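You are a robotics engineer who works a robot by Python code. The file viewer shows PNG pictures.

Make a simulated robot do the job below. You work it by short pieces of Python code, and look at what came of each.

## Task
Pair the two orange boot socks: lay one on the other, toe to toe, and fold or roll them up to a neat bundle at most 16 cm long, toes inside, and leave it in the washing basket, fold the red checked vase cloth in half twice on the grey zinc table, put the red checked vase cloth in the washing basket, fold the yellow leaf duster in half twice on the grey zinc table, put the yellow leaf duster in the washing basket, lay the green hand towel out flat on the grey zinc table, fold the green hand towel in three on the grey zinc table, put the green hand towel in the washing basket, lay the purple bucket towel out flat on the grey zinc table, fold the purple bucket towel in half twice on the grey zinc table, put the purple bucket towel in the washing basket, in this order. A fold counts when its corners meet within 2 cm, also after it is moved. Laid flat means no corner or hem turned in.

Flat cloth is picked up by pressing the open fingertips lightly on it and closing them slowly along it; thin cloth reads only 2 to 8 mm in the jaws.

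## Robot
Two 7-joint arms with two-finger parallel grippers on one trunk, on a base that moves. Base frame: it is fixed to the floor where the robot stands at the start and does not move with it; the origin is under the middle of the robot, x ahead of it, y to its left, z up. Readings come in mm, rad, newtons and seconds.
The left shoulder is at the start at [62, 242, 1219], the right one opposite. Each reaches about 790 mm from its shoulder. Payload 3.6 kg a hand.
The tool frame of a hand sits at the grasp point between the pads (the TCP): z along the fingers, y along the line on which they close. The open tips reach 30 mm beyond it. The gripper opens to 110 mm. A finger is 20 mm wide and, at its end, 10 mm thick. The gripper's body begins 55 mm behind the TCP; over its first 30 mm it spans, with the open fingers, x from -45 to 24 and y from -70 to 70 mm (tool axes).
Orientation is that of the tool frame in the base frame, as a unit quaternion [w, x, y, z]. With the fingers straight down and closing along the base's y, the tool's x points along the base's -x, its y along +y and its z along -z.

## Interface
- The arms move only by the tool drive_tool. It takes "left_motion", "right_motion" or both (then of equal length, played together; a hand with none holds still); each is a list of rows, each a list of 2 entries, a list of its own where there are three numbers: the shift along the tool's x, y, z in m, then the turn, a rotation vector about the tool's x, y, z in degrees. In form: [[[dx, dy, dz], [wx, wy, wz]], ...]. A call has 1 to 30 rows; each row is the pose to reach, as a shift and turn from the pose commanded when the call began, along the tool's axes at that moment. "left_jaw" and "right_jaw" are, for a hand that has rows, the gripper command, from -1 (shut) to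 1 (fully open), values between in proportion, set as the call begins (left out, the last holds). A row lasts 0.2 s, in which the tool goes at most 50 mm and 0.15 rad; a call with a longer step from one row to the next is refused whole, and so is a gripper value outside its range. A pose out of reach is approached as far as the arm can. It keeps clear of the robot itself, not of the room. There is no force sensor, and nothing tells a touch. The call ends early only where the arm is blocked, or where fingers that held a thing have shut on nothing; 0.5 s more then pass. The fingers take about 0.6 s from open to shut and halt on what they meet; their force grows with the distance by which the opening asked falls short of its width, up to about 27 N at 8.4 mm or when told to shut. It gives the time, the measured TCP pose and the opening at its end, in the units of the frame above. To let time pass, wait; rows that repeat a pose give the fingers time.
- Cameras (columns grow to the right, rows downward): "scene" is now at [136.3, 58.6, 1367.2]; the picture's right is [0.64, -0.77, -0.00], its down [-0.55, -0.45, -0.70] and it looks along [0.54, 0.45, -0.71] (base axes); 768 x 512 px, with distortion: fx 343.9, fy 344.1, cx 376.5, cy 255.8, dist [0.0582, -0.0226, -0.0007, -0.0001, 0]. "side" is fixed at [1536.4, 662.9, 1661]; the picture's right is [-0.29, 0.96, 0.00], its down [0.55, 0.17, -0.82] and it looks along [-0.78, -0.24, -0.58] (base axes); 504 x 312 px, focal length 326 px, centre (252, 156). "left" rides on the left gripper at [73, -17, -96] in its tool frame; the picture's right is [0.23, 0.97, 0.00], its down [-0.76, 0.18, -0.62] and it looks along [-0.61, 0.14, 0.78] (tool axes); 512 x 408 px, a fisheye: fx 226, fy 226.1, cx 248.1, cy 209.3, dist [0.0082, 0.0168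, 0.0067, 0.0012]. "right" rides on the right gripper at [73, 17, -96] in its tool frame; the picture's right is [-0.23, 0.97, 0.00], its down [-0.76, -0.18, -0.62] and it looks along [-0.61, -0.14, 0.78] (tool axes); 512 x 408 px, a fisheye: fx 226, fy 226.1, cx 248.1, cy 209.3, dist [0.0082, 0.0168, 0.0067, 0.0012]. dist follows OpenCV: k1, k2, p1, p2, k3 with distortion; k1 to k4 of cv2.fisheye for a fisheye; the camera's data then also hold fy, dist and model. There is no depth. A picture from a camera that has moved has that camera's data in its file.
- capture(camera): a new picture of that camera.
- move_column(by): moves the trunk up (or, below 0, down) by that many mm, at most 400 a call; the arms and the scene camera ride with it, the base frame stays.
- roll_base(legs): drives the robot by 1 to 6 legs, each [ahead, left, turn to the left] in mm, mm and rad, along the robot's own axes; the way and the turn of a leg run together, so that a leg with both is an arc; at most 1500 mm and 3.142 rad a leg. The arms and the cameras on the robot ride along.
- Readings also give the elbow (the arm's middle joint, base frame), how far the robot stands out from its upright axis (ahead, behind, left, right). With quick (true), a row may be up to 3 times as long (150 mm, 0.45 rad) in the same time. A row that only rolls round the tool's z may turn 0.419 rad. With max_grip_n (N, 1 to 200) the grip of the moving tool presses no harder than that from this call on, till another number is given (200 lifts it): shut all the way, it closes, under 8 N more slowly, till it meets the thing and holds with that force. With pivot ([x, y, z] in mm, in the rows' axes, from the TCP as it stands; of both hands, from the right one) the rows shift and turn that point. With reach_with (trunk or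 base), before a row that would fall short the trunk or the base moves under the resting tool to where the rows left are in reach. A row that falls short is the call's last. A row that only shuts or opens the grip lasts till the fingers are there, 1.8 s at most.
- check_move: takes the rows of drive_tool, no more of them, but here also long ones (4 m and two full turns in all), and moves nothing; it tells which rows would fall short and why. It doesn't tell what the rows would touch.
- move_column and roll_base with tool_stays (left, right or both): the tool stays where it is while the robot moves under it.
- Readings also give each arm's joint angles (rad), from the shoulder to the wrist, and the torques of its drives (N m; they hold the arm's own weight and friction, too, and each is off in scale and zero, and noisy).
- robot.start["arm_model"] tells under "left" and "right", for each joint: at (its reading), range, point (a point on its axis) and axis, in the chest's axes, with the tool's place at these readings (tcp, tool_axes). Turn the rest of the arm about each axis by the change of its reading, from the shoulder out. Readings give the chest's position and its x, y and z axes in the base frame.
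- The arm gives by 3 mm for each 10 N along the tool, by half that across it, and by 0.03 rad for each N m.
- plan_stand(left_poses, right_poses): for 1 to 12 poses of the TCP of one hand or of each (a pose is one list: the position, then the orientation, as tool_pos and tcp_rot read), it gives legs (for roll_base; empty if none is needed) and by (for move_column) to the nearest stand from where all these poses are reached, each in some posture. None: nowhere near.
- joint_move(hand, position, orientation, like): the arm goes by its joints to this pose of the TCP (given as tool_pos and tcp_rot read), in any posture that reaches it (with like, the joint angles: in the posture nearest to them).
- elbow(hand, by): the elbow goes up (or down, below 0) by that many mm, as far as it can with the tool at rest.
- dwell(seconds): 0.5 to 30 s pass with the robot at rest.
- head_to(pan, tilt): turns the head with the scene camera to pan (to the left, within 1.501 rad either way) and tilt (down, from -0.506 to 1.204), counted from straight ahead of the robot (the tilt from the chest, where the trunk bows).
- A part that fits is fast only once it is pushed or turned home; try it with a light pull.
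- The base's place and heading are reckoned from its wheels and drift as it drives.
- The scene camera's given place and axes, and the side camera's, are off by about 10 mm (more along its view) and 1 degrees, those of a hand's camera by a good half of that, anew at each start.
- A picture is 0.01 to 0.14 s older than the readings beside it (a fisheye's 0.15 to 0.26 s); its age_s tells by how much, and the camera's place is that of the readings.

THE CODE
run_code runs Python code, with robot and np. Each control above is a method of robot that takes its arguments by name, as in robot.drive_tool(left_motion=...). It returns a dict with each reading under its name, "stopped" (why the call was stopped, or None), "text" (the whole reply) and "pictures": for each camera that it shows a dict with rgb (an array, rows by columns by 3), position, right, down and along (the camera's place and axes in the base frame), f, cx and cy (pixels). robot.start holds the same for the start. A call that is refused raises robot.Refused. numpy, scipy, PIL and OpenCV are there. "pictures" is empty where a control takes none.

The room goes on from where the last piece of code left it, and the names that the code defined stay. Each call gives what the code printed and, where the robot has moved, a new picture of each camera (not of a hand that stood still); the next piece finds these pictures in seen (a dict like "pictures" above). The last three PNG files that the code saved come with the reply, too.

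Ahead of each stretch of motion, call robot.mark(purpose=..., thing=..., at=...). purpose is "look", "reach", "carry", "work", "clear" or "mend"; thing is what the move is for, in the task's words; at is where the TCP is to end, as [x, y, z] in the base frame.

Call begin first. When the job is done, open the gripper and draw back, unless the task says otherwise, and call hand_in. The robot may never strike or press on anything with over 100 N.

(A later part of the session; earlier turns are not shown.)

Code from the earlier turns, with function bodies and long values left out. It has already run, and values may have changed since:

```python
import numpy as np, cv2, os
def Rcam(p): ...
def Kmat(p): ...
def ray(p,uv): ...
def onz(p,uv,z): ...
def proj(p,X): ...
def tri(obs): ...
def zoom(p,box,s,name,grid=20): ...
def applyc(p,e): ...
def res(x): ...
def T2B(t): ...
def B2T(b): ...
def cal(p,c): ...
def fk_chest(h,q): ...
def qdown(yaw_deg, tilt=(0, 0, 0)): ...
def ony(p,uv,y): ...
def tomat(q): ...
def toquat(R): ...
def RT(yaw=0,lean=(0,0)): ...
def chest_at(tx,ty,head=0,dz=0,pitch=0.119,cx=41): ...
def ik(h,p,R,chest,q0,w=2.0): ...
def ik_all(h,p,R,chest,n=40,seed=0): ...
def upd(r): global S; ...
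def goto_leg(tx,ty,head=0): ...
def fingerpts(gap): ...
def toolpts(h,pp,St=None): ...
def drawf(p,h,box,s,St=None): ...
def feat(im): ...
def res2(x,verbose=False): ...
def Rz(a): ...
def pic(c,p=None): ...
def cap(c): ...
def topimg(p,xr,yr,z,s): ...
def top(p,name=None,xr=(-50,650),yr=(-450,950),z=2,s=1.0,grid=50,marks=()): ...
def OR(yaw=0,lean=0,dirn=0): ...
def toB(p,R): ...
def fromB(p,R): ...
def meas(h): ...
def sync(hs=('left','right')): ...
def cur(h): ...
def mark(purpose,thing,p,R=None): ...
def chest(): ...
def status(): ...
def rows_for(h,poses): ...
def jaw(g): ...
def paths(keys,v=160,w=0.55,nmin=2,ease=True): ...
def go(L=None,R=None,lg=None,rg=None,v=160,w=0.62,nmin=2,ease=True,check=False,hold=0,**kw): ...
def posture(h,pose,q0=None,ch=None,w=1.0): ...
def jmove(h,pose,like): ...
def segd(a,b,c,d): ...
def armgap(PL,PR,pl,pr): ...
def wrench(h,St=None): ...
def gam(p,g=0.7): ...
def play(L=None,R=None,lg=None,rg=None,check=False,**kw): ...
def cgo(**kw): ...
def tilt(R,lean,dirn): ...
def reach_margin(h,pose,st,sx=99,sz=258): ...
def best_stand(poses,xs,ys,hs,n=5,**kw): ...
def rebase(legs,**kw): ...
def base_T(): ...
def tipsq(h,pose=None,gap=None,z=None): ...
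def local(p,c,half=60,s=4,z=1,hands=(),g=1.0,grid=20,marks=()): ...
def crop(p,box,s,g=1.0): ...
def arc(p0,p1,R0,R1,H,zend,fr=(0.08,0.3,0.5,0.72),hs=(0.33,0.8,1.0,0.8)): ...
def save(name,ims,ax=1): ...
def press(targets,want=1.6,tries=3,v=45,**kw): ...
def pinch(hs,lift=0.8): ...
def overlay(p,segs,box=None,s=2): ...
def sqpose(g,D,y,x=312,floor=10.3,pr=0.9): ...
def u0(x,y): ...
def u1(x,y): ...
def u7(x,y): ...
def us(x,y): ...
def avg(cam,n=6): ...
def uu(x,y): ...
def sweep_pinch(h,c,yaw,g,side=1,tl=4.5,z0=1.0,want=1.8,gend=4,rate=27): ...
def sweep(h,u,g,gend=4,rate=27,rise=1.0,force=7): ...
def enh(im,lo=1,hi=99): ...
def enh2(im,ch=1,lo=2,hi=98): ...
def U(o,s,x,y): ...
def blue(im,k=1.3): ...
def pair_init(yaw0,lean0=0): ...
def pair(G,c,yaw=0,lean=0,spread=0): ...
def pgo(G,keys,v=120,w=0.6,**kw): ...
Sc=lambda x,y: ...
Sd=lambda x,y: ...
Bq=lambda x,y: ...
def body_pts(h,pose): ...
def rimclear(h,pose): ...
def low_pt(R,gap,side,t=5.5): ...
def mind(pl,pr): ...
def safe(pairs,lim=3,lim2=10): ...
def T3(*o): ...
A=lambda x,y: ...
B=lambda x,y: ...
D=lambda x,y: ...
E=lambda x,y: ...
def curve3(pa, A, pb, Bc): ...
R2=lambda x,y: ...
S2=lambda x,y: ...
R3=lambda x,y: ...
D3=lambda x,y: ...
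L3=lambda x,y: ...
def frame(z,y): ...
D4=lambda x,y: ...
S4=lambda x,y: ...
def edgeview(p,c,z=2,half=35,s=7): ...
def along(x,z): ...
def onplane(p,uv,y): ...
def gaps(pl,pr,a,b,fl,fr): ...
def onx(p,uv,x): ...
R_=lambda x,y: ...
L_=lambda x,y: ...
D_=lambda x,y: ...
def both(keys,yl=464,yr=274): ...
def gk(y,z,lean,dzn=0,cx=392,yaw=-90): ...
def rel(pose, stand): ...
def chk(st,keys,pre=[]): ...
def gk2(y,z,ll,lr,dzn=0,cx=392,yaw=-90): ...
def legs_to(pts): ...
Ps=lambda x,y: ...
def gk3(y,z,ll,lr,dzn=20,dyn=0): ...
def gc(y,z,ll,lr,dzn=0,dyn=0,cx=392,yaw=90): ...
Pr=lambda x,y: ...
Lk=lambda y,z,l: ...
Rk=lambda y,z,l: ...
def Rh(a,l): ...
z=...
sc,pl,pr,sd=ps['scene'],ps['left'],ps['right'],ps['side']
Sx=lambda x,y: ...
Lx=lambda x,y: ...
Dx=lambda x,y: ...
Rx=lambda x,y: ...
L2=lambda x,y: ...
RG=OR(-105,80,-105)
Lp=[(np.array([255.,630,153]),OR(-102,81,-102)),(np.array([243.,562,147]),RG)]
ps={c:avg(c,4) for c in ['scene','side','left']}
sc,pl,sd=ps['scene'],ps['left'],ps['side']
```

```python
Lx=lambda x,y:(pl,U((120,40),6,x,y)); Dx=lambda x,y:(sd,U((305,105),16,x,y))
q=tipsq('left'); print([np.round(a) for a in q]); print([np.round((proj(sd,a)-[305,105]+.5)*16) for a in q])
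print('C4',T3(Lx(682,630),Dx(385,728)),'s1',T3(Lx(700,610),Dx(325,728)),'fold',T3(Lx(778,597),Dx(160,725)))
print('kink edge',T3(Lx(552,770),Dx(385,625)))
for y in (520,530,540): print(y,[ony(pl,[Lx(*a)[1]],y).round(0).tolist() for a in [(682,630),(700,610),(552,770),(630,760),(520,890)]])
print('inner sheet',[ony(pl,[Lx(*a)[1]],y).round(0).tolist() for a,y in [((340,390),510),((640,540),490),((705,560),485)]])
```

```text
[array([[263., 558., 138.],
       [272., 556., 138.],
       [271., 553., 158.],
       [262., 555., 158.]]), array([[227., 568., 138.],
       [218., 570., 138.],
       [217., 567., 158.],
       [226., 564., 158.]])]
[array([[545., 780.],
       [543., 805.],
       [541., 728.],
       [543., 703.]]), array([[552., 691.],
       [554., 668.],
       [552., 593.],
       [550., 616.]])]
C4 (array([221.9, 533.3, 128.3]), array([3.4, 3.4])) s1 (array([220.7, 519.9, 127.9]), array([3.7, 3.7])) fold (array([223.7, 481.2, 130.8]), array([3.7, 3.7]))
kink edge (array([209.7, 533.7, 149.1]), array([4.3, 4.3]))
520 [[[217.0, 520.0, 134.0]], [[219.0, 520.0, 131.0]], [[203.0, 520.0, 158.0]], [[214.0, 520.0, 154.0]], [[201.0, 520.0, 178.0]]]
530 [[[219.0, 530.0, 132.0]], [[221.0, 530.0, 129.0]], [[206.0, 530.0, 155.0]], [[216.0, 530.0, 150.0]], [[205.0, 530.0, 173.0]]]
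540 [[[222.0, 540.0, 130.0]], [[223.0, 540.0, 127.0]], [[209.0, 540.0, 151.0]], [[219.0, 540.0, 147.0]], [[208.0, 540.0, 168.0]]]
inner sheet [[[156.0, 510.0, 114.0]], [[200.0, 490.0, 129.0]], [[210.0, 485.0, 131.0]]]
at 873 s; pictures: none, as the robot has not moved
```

```python
cgo(L=[(np.array([219.,551,148]),RG)],v=45)
status()
ps={c:avg(c,3) for c in ['side','left']}
pl,sd=ps['left'],ps['side']
save('a.png',[crop(pl,(120,40,360,260),6,0.7)])
save('b.png',[crop(sd,(305,105,385,170),16,0.8)])
```

```text
left tip [220.1 550.6 149.8] err [ 1.1 -0.4  1.8] rot [-0.2 -0.2  0.5] gap 36.4 q [ 0.7   0.11 -0.63  0.87  2.38 -1.68 -1.2 ] tau [12.8 -1.1  1.9  7.8  0.6  0.5  0.1] el [ 11. 858. 260.]
right tip [215.5 544.2 565.7] err [ 0.5 -0.8  0.7] rot [-0.2  0.2  0.1] gap 2.6 q [ 1.76  0.56 -1.07  1.4   2.82 -1.85 -1.67] tau [15.1 -0.7  7.  -0.5  0.3  0.7 -0.1] el [ 70. 215. 547.]
at 875 s; pictures: scene, left, side, a.png, b.png
```

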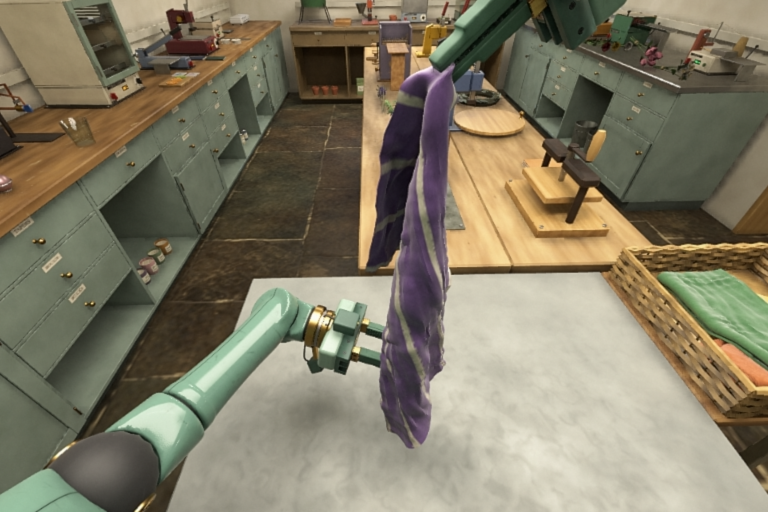

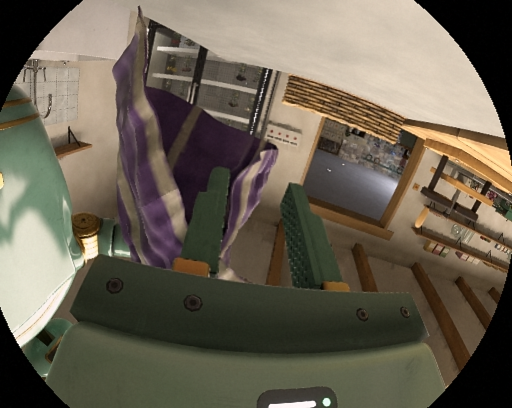

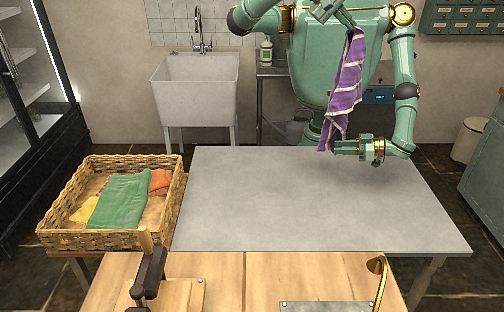

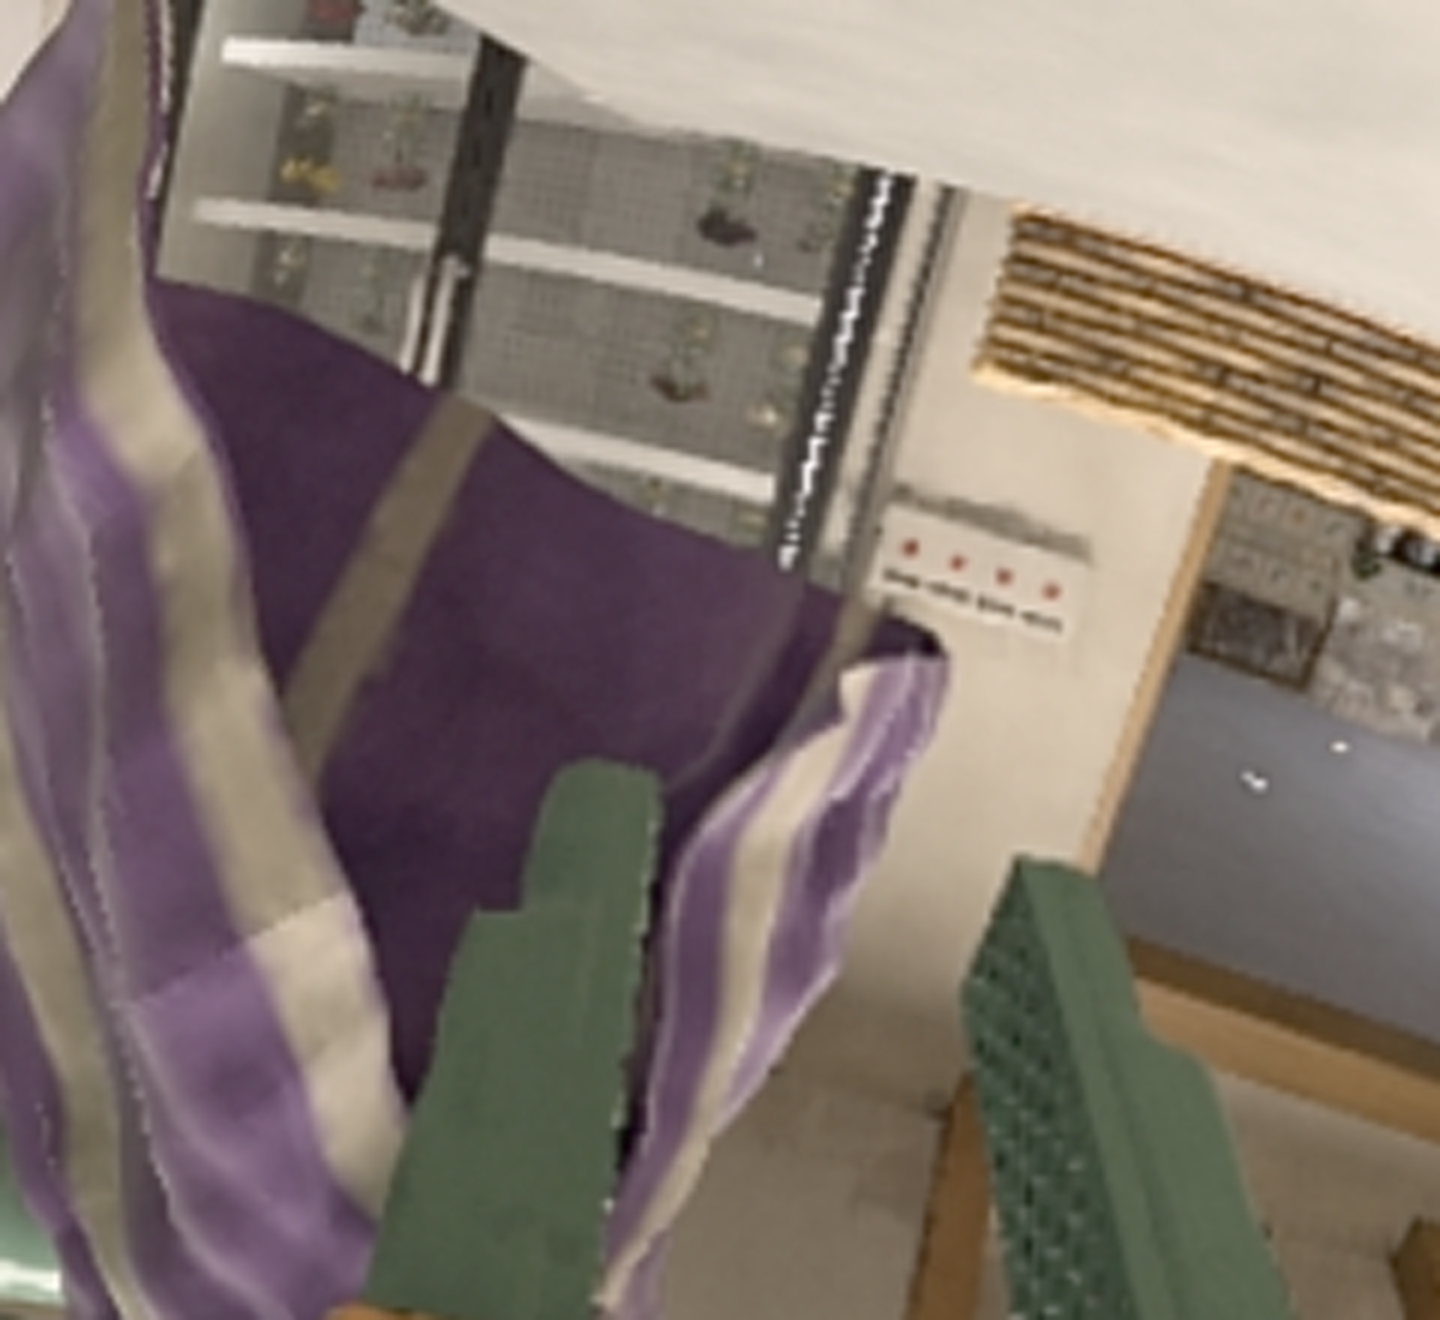

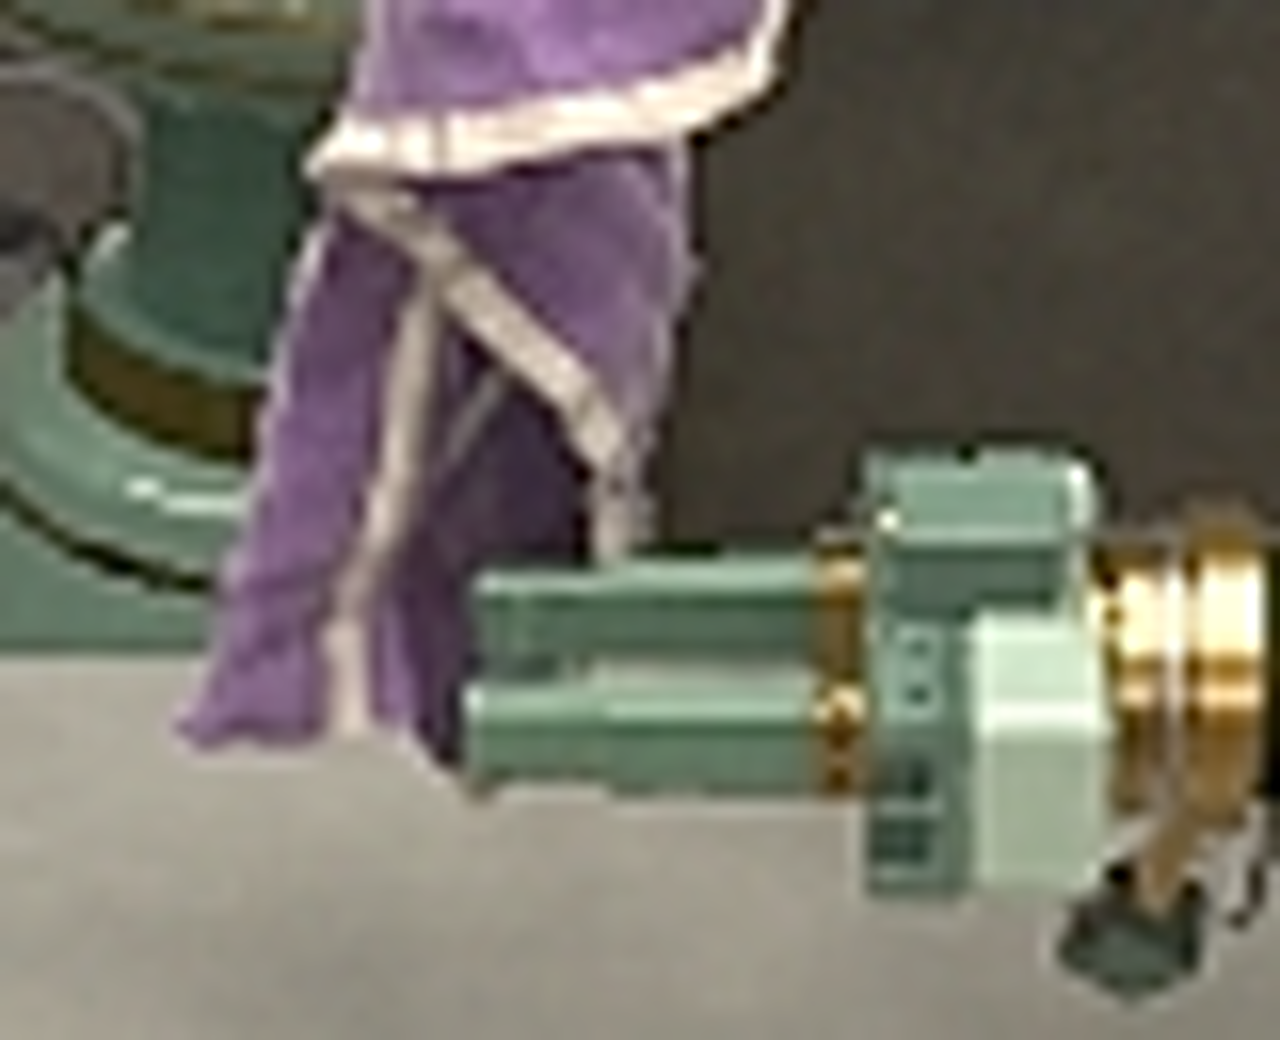

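```python
Lx=lambda x,y:(pl,U((120,40),6,x,y)); Dx=lambda x,y:(sd,U((305,105),16,x,y-42))
c4=T3(Lx(840,690),Dx(412,728)); print('C4',c4)
p,R=meas('left')
for a in [(840,690),(770,755),(700,830),(668,920),(655,1050)]:
    X=ony(pl,[Lx(*a)[1]],537.5)[0]; print(X.round(),(R.T@(X-p)).round(1))
```

```text
C4 (array([217.3, 538.5, 131.5]), array([1.2, 1.2]))
[218. 538. 131.] [16.6  1.  16.4]
[212. 538. 140.] [ 7.1 -4.5 16.2]
[206. 538. 151.] [ -3.9 -10.   15.7]
[205. 538. 163.] [-15.9 -11.3  14. ]
[207. 538. 180.] [-33.   -9.4  10.5]
at 875 s; pictures: none, as the robot has not moved
```

```python
p,R=cur('left')
cgo(L=[(p+R@[2,-3.5,14],R),(p+R@[3,-4,39],R)],v=50)
pl0=avg('left',2)
play(L=[cur('left')],lg=0,max_grip_n=22)
status()
ps={c:avg(c,3) for c in ['side','left']}
pl,sd=ps['left'],ps['side']
save('a.png',[crop(pl0,(170,90,330,260),5,0.7),crop(pl,(170,90,330,260),5,0.7)])
save('b.png',[crop(sd,(305,105,385,170),16,0.8)])
```

```text
left tip [206.7 514.5 139.3] err [ 1.4 -1.   1. ] rot [-0.1 -0.   0.4] gap 1.8 q [ 0.68  0.04 -0.64  0.86  2.31 -1.61 -1.23] tau [12.3 -1.4  1.8  8.7  0.7  0.4  0.1] el [  5. 837. 254.]
right tip [215.6 544.1 565.7] err [ 0.6 -0.9  0.7] rot [-0.2  0.2  0.1] gap 2.6 q [ 1.76  0.56 -1.07  1.4   2.82 -1.85 -1.67] tau [15.2 -0.6  6.9 -0.5  0.3  0.6 -0.1] el [ 70. 215. 547.]
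at 878 s; pictures: scene, left, side, a.png, b.png
```

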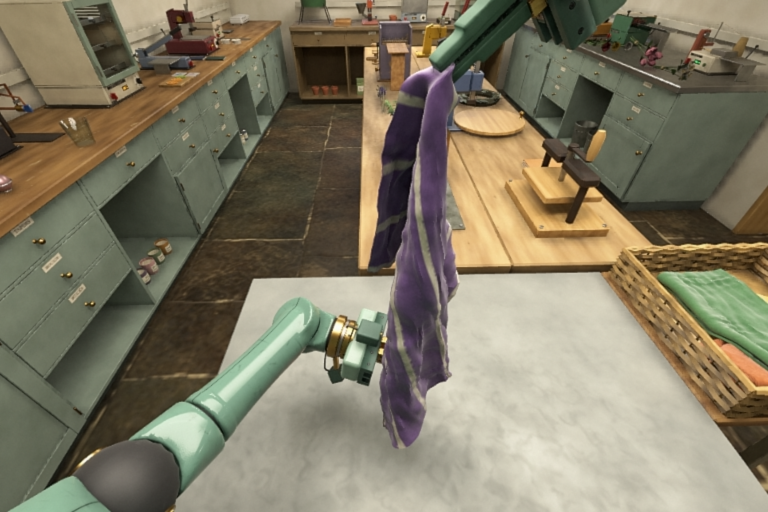

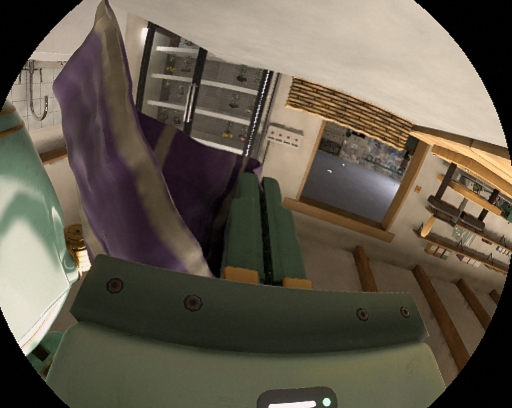

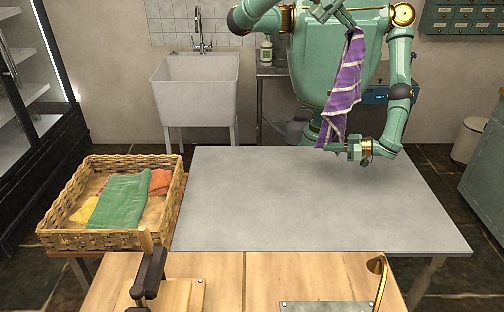

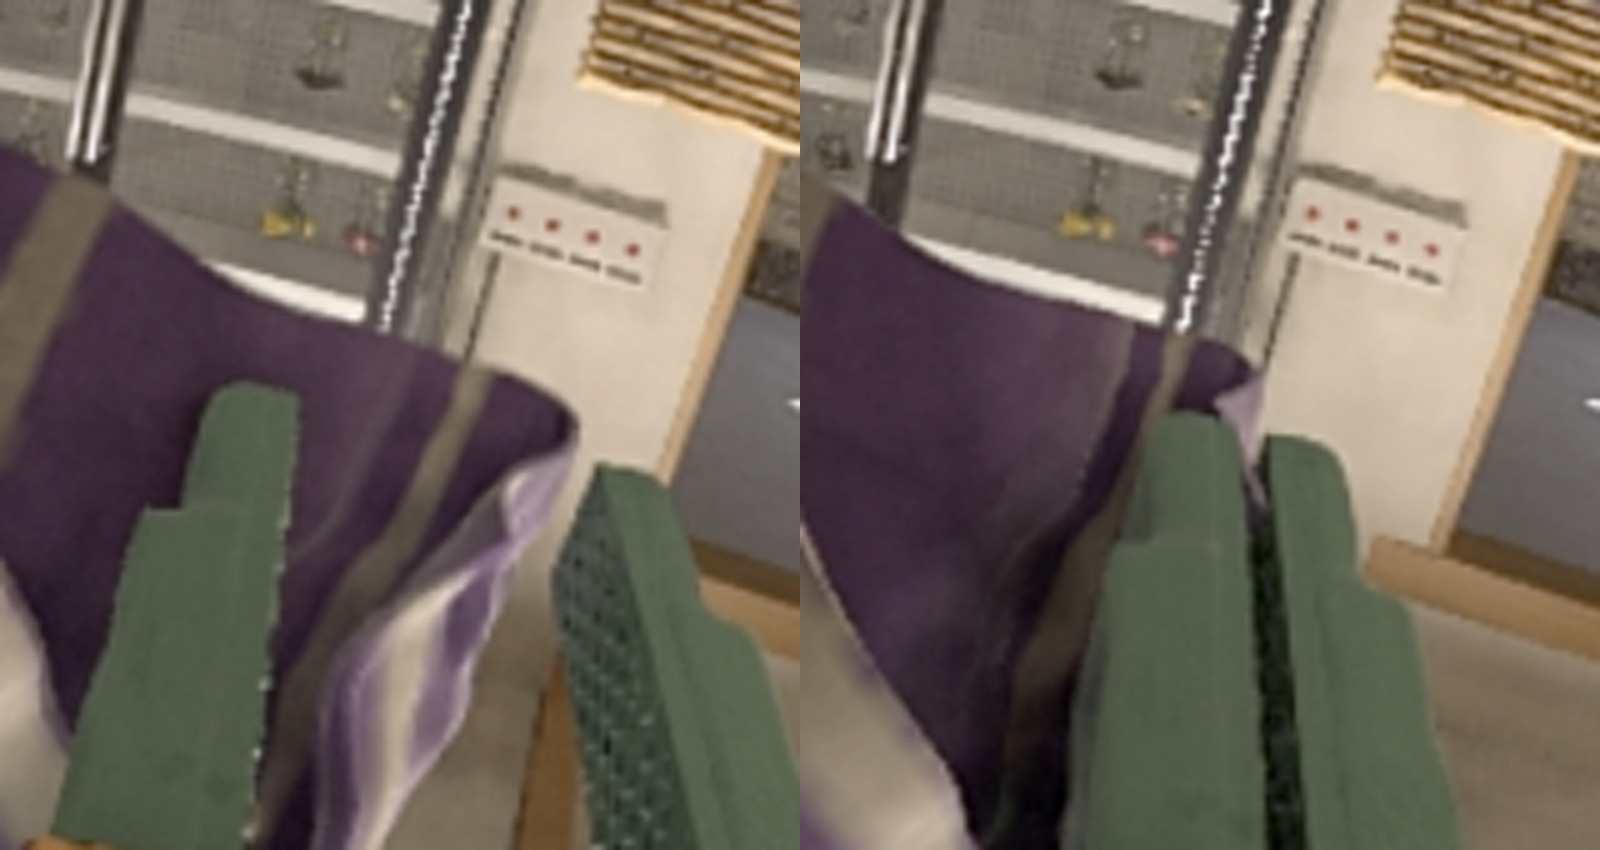

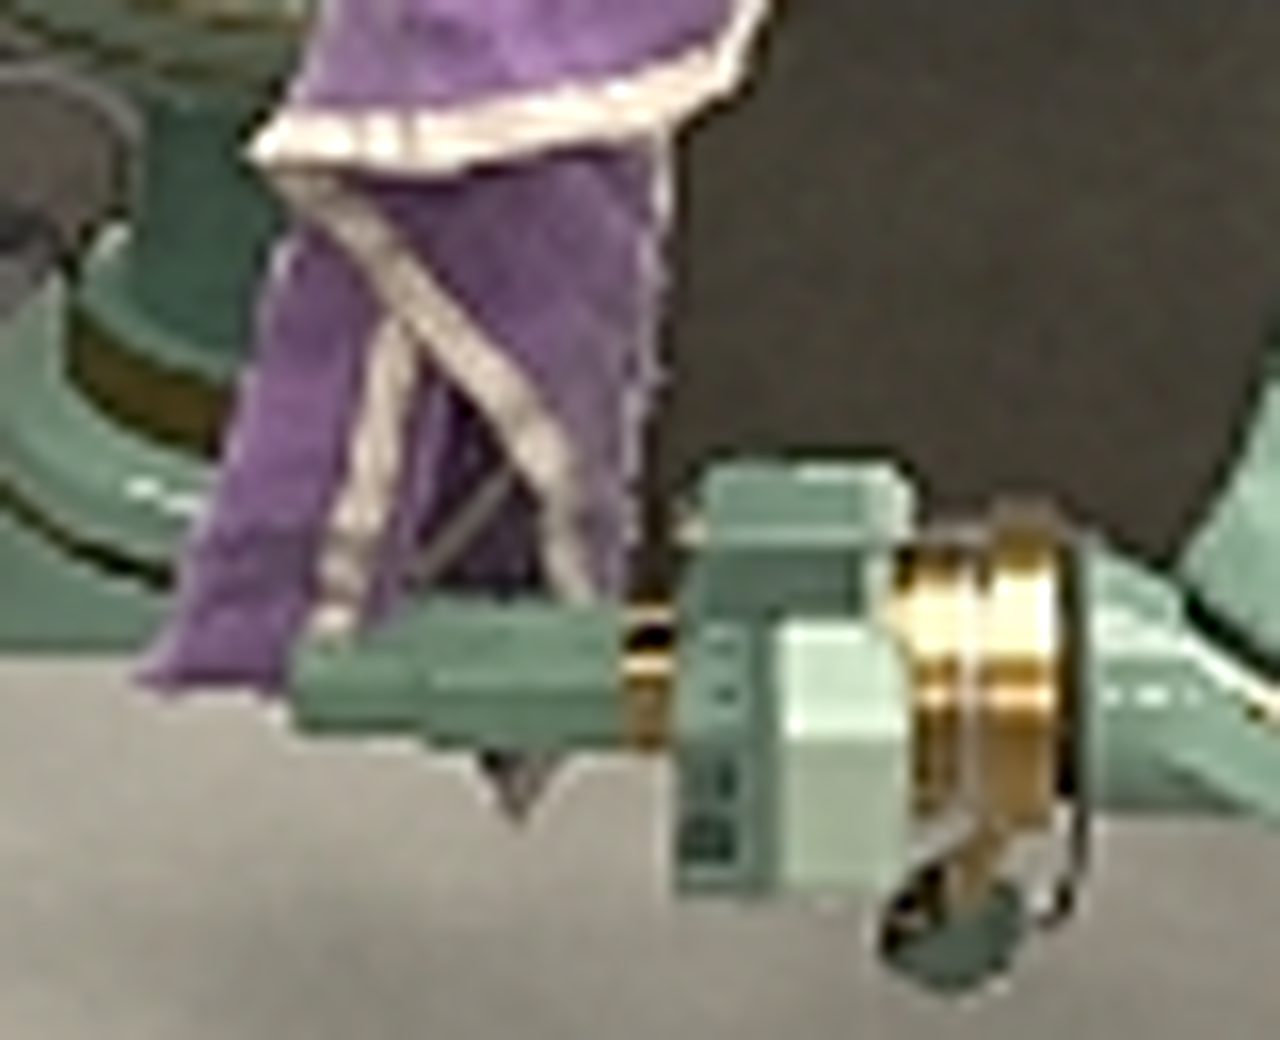

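```python
Lp=[(np.array([245.,625,150]),OR(-100,72,-100)),(np.array([290.,722,215]),OR(-93,46,-85)),(np.array([330.,762,315]),tilt(OR(-90,10,-90),10,0)),(np.array([365.,768,350]),OR(-90,15,0))]
Rp=[(np.array([235.,510,535]),Rh(80,45)),(np.array([280.,437,488]),Rh(45,35)),(np.array([330.,368,385]),Rh(10,20)),(np.array([365.,356,330]),OR(90,15,0))]
o=paths({'left':Lp,'right':Rp},140,0.55)
print(len(o['left']),[round(np.linalg.norm(a[0]-b[0])) for a,b in zip(o['left'],o['right'])])
mark('work','purple bucket towel',Lp[-1][0],Lp[-1][1])
cgo(L=Lp,R=Rp,v=140,w=0.55)
status()
ps={c:avg(c,2) for c in ['scene','side','left','right']}
save('a.png',[crop(ps['side'],(240,40,440,220),7,0.9)])
```

```text
20 [423, 415, 409, 404, 401, 399, 397, 396, 396, 395, 394, 393, 392, 392, 394, 397, 400, 404, 410, 412]
left tip [364.4 768.8 351.6] err [-0.6  0.8  1.6] rot [ 0.1 -0.1  0.1] gap 1.8 q [ 1.51  0.42 -1.14  1.27  1.91 -2.14 -0.08] tau [15.8  0.6  4.3  2.8 -0.3  0.2  0.1] el [ 95. 945. 474.]
right tip [365.  355.6 330.4] err [ 0.  -0.4  0.4] rot [-0.3  0.3  0.2] gap 2.6 q [ 1.75  0.62 -1.63  1.3   2.03 -1.7  -0.38] tau [17.  -0.1  7.2 -0.8 -0.4  0.1  0. ] el [ 65. 201. 527.]
at 883 s; pictures: scene, right, left, side, a.png
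```

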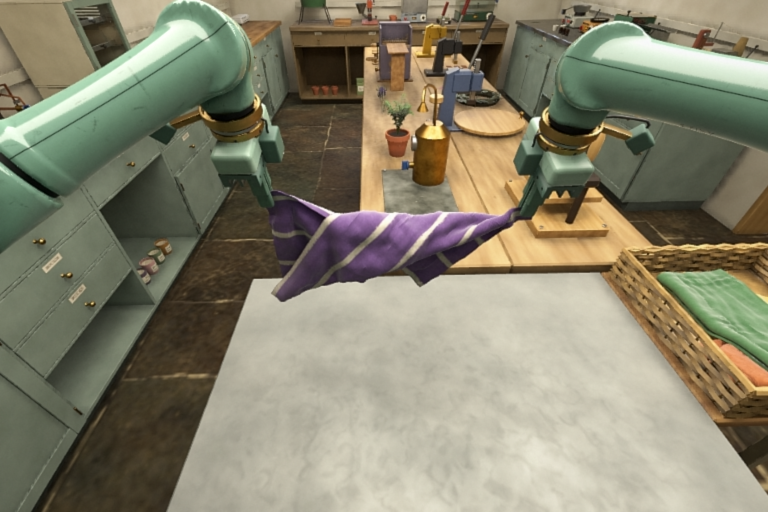

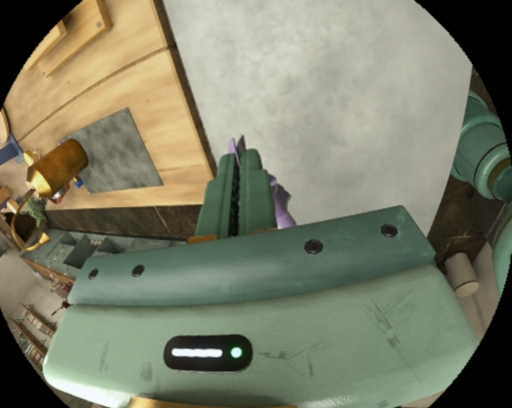

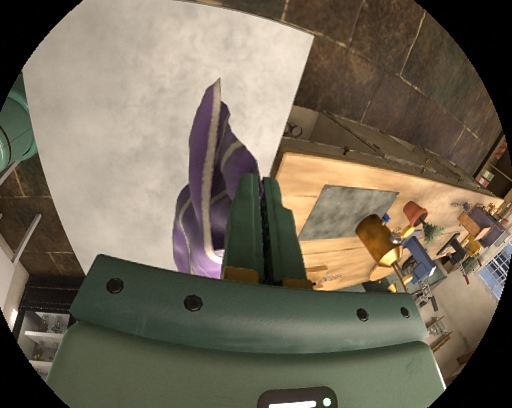

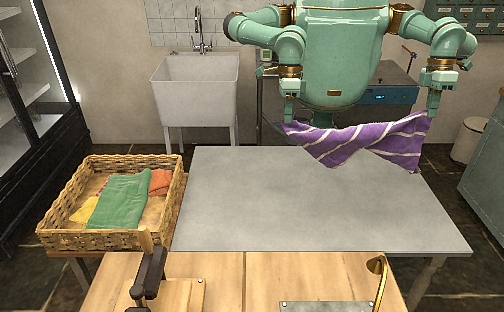

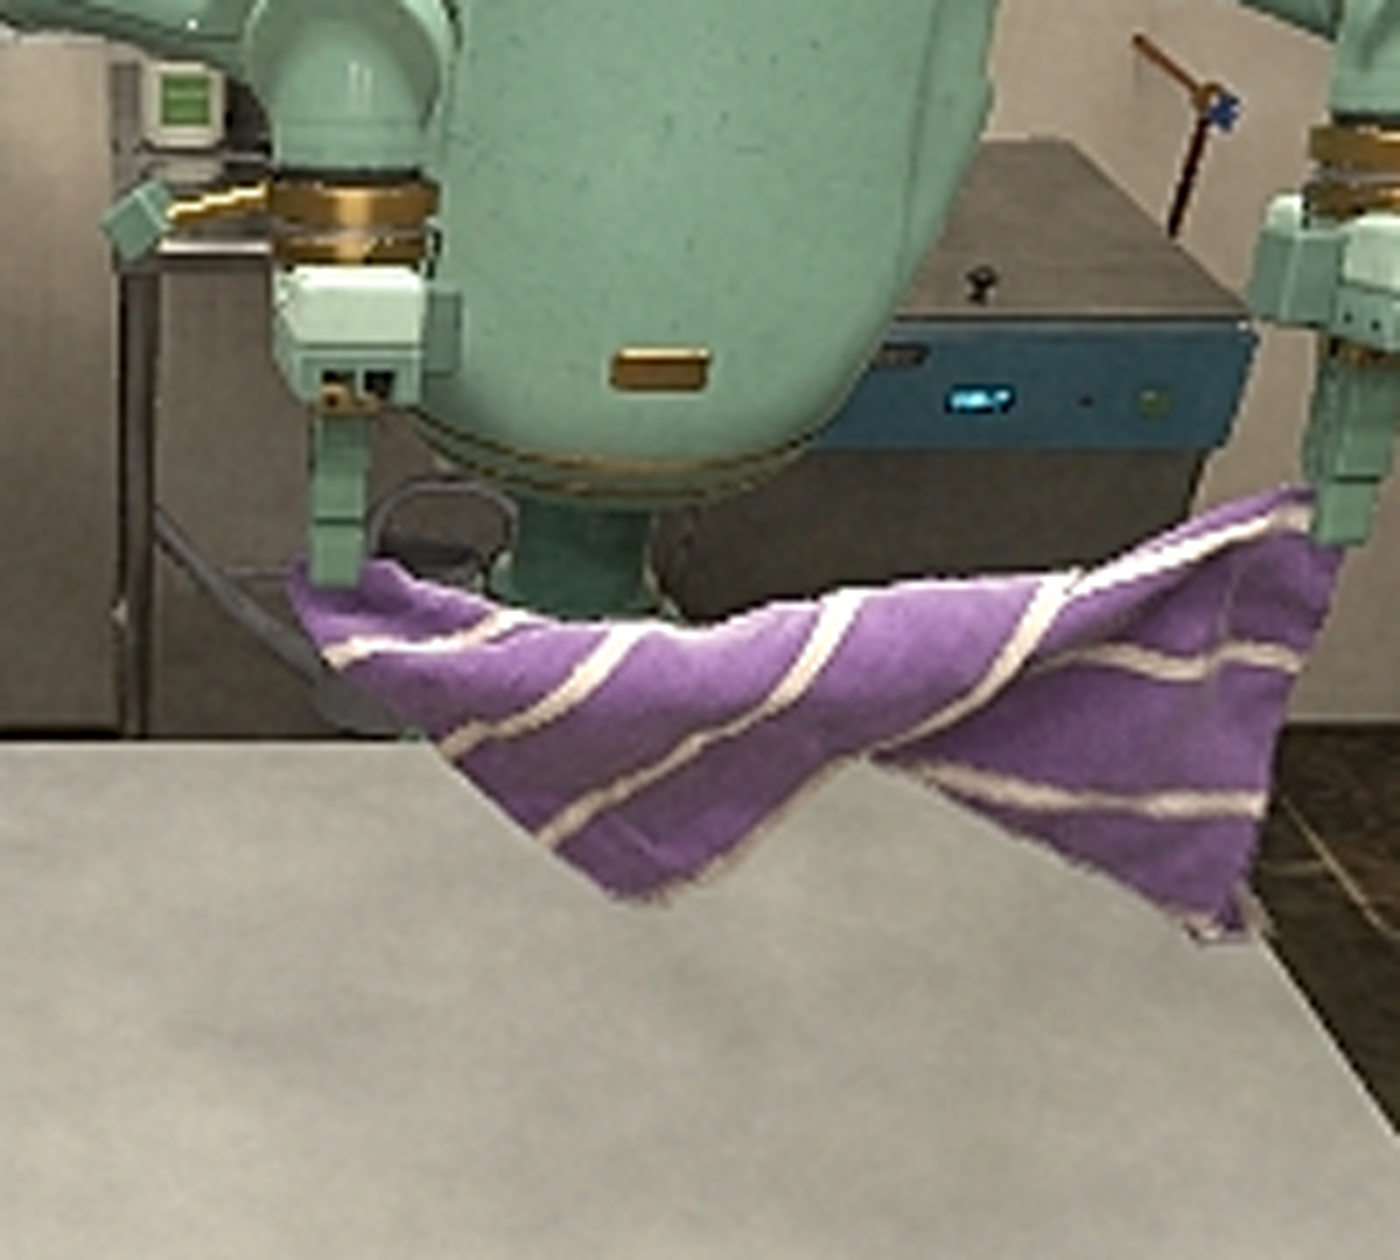

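```python
Lp=[(np.array([330.,750,400]),OR(-90,15,0)),(np.array([280.,700,500]),OR(-90,18,0)),(np.array([235.,645,565]),OR(-90,20,0))]
Rp=[(np.array([330.,372,300]),tilt(OR(90,10,90),10,0)),(np.array([285.,440,210]),OR(90,45,90)),(np.array([235.,550,180]),OR(90,72,90))]
o=paths({'left':Lp,'right':Rp},160,0.6)
print(len(o['left']),[round(np.linalg.norm(a[0]-b[0])) for a,b in zip(o['left'],o['right'])])
print(go(L=Lp,R=Rp,check=True)[:300])
for yaw in (-150,-220,-280):
    print(yaw,go(L=Lp+[(Lp[-1][0],OR((yaw-90)/2,20,0)),(Lp[-1][0],OR(yaw,20,0))],check=True)[:200])
```

```text
13 [406, 396, 388, 384, 383, 384, 387, 389, 390, 390, 391, 394, 397]
every row is in reach
-150 every row is in reach
-220 every row is in reach
-280 every row is in reach
at 884 s; pictures: scene, side
```

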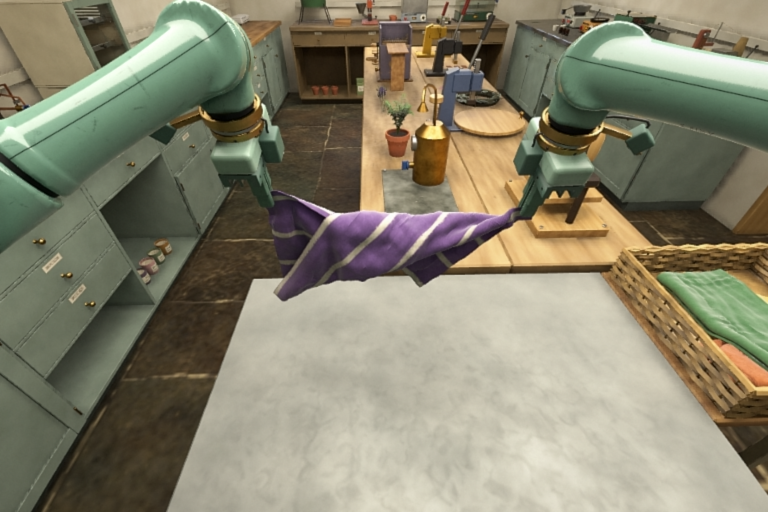

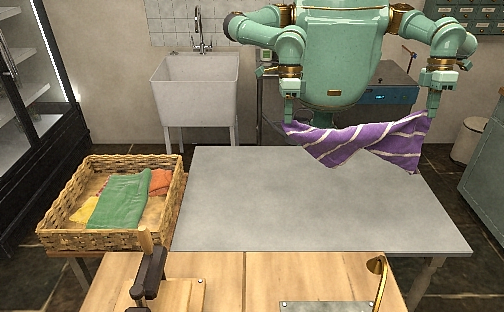

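```python
Lp=[(np.array([330.,745,410]),OR(-90,15,0)),(np.array([265.,680,530]),OR(-90,18,0))]
Rp=[(np.array([330.,375,300]),tilt(OR(90,10,90),10,0)),(np.array([270.,455,205]),OR(90,48,90))]
mark('mend','purple bucket towel',(235,640,565),OR(-90,20,0))
cgo(L=Lp,R=Rp,v=170)
play(R=[cur('right')],rg=44)
cgo(L=[(np.array([235.,630,565]),OR(-90,20,0))],R=[(np.array([245.,410,160]),OR(90,75,90))],v=120)
upd(robot.dwell(seconds=1.5))
status()
ps={c:avg(c,2) for c in ['scene','side','left','right']}
sc,pl,pr,sd=ps['scene'],ps['left'],ps['right'],ps['side']
save('a.png',[crop(sd,(300,10,440,200),7,0.9)])
save('b.png',[crop(sc,(290,60,440,450),4,0.75)])
save('c.png',[crop(pr,(150,20,370,260),6,0.75)])
```

```text
left tip [235.  630.2 566.2] err [-0.   0.2  1.2] rot [ 0.  -0.2  0.3] gap 1.8 q [ 2.13  0.2  -1.34  1.36  2.56 -2.37  0.52] tau [13.   1.6  4.2 -2.7 -0.3 -0.1  0.1] el [ 68. 875. 650.]
right tip [245.2 408.4 161.4] err [ 0.2 -1.6  1.4] rot [-0.6  0.   0.4] gap 44.2 q [ 0.76  0.73 -0.92  1.06  2.86 -1.58 -1.33] tau [12.7  5.4  6.1  2.6  0.7  0.2  0. ] el [-26. 168. 315.]
at 892 s; pictures: scene, right, left, side, a.png, b.png, c.png
```

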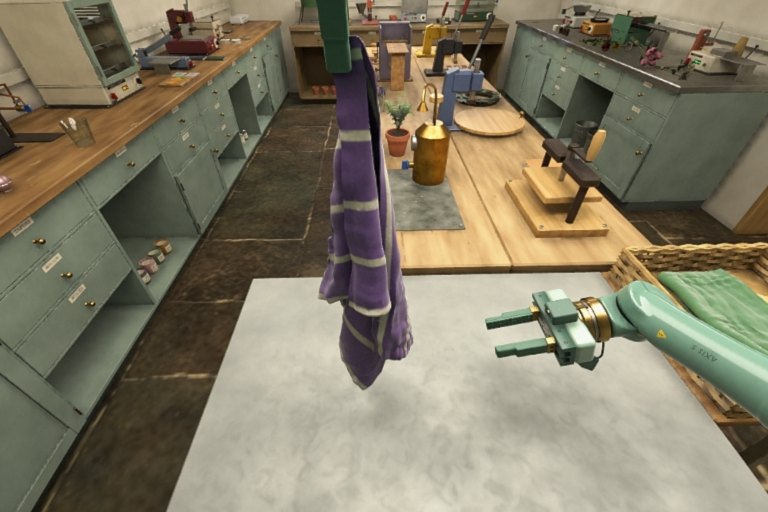

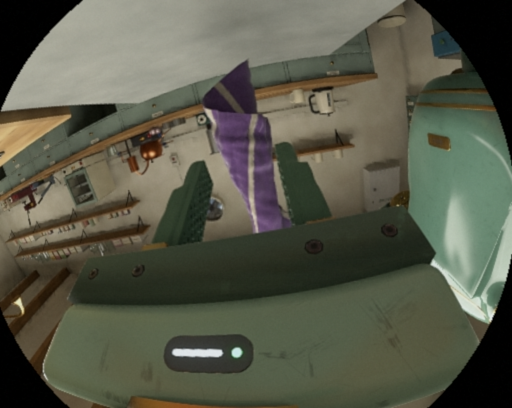

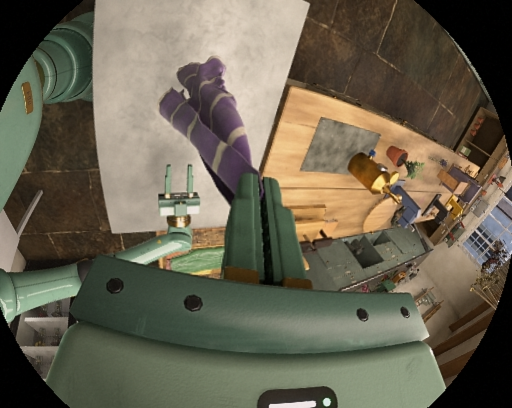

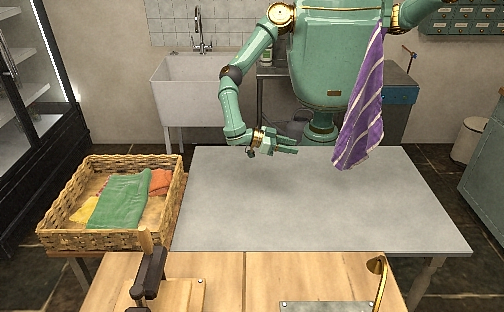

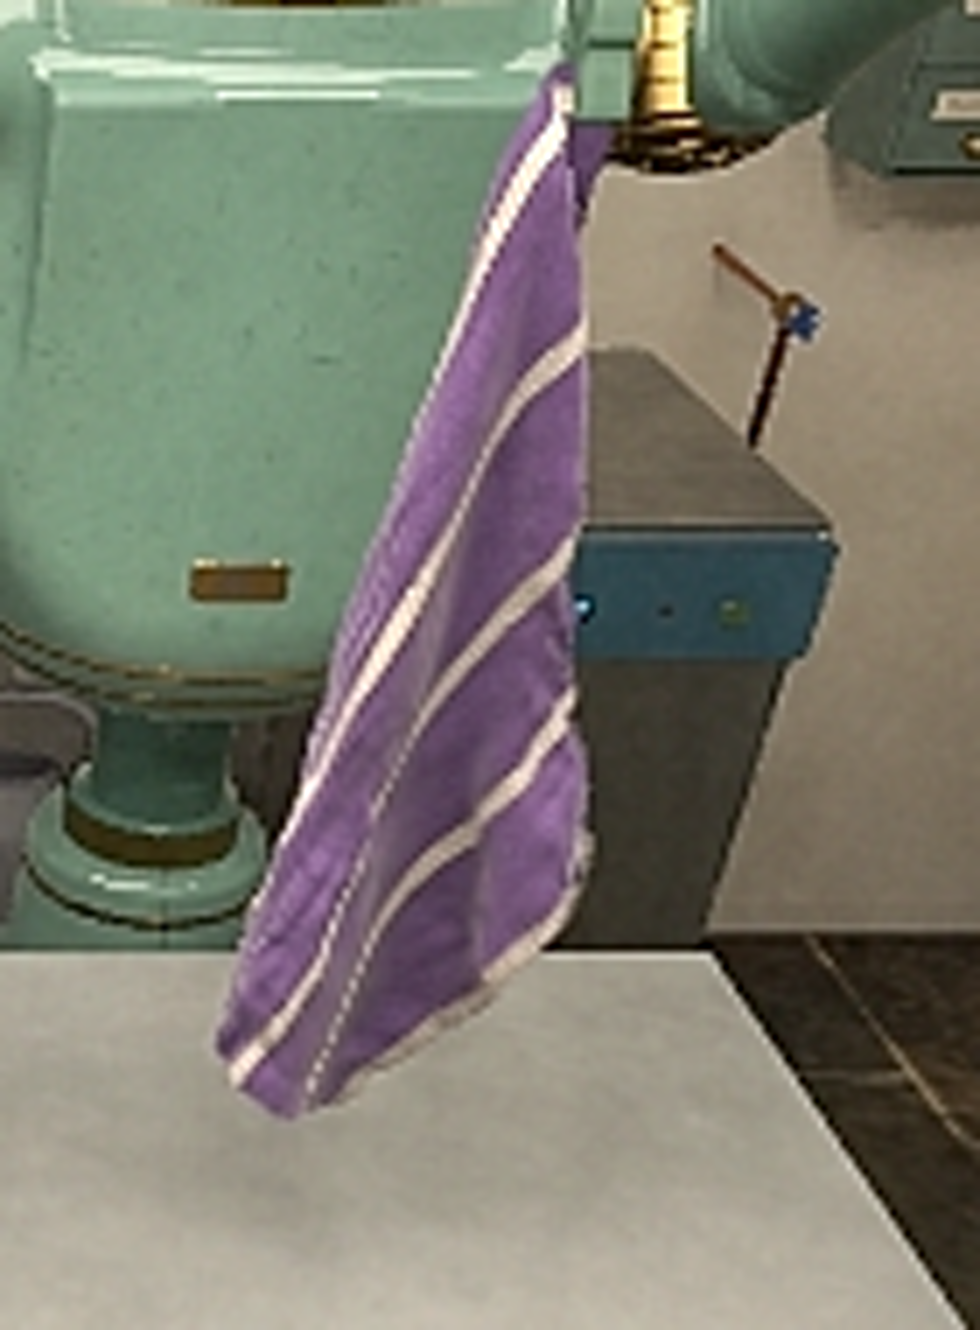

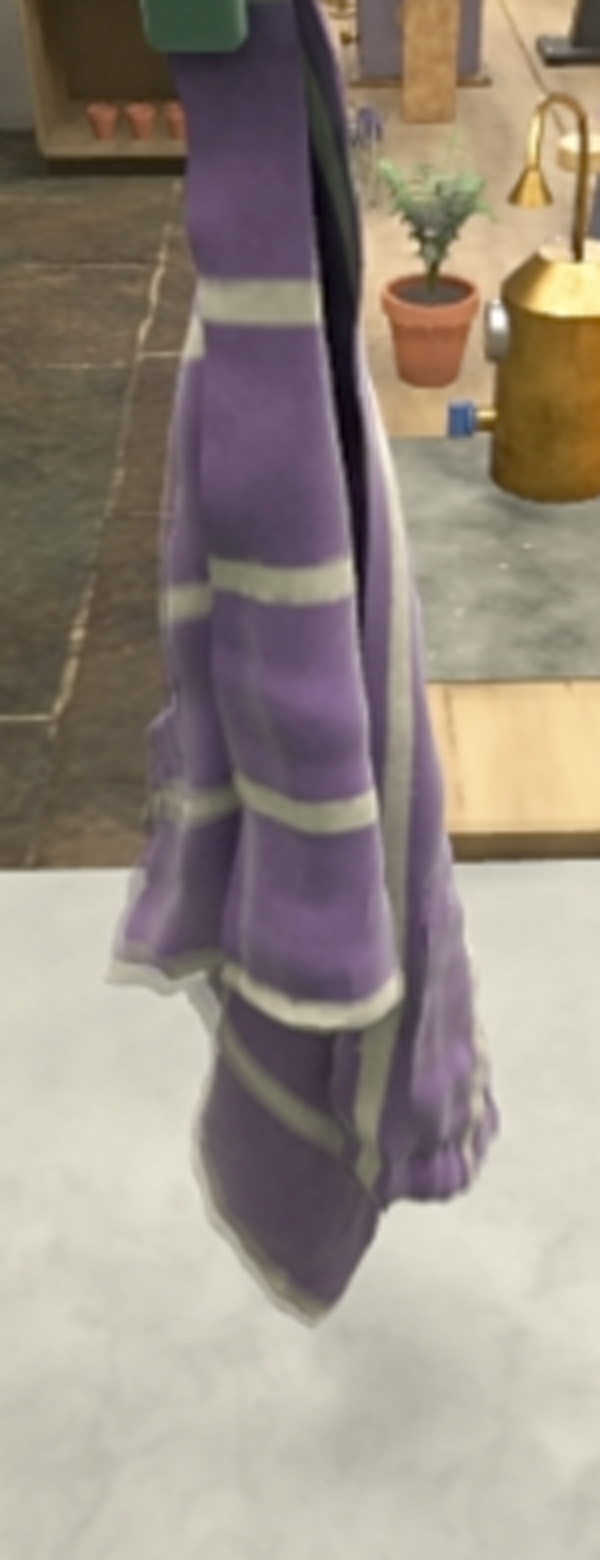

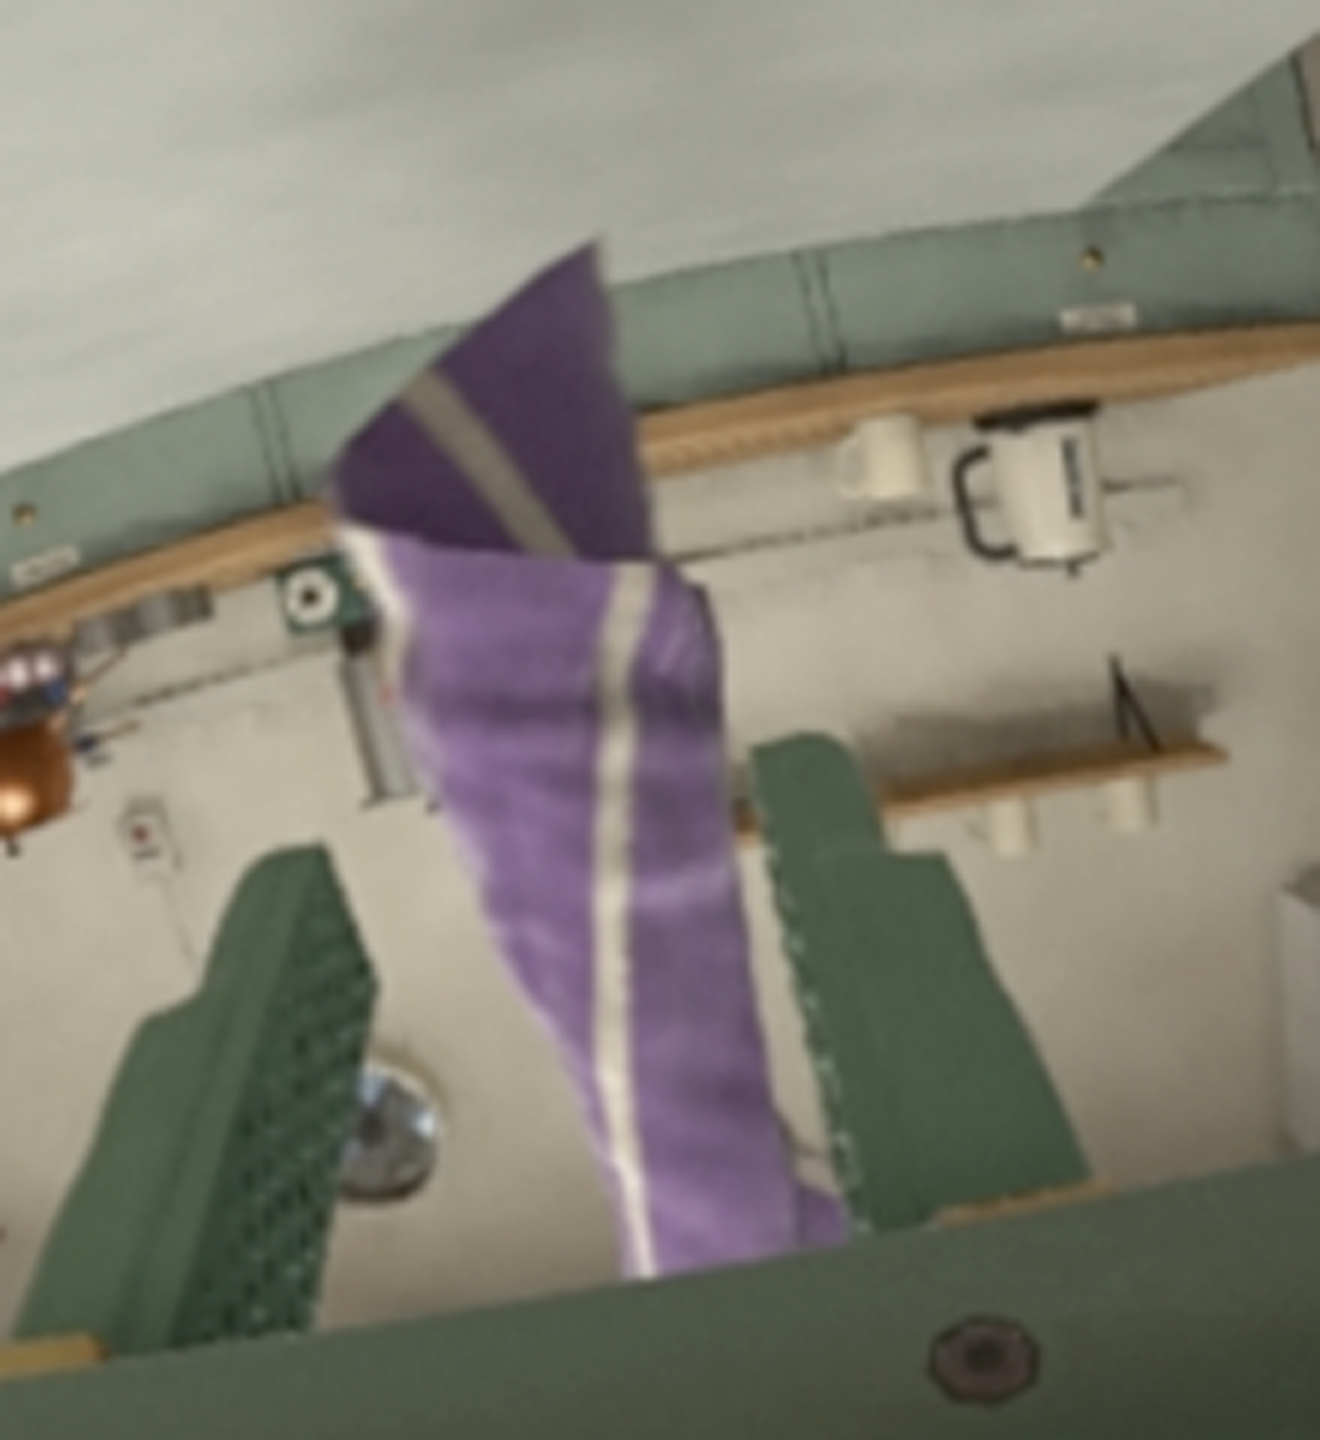

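```python
ps={c:avg(c,3) for c in ['scene','side','left','right']}
sc,pl,pr,sd=ps['scene'],ps['left'],ps['right'],ps['side']
save('a.png',[crop(sc,(320,280,430,400),11,0.65)])
save('b.png',[crop(pr,(190,50,300,170),11,0.65)])
```

```text
at 895 s; pictures: a.png, b.png
```

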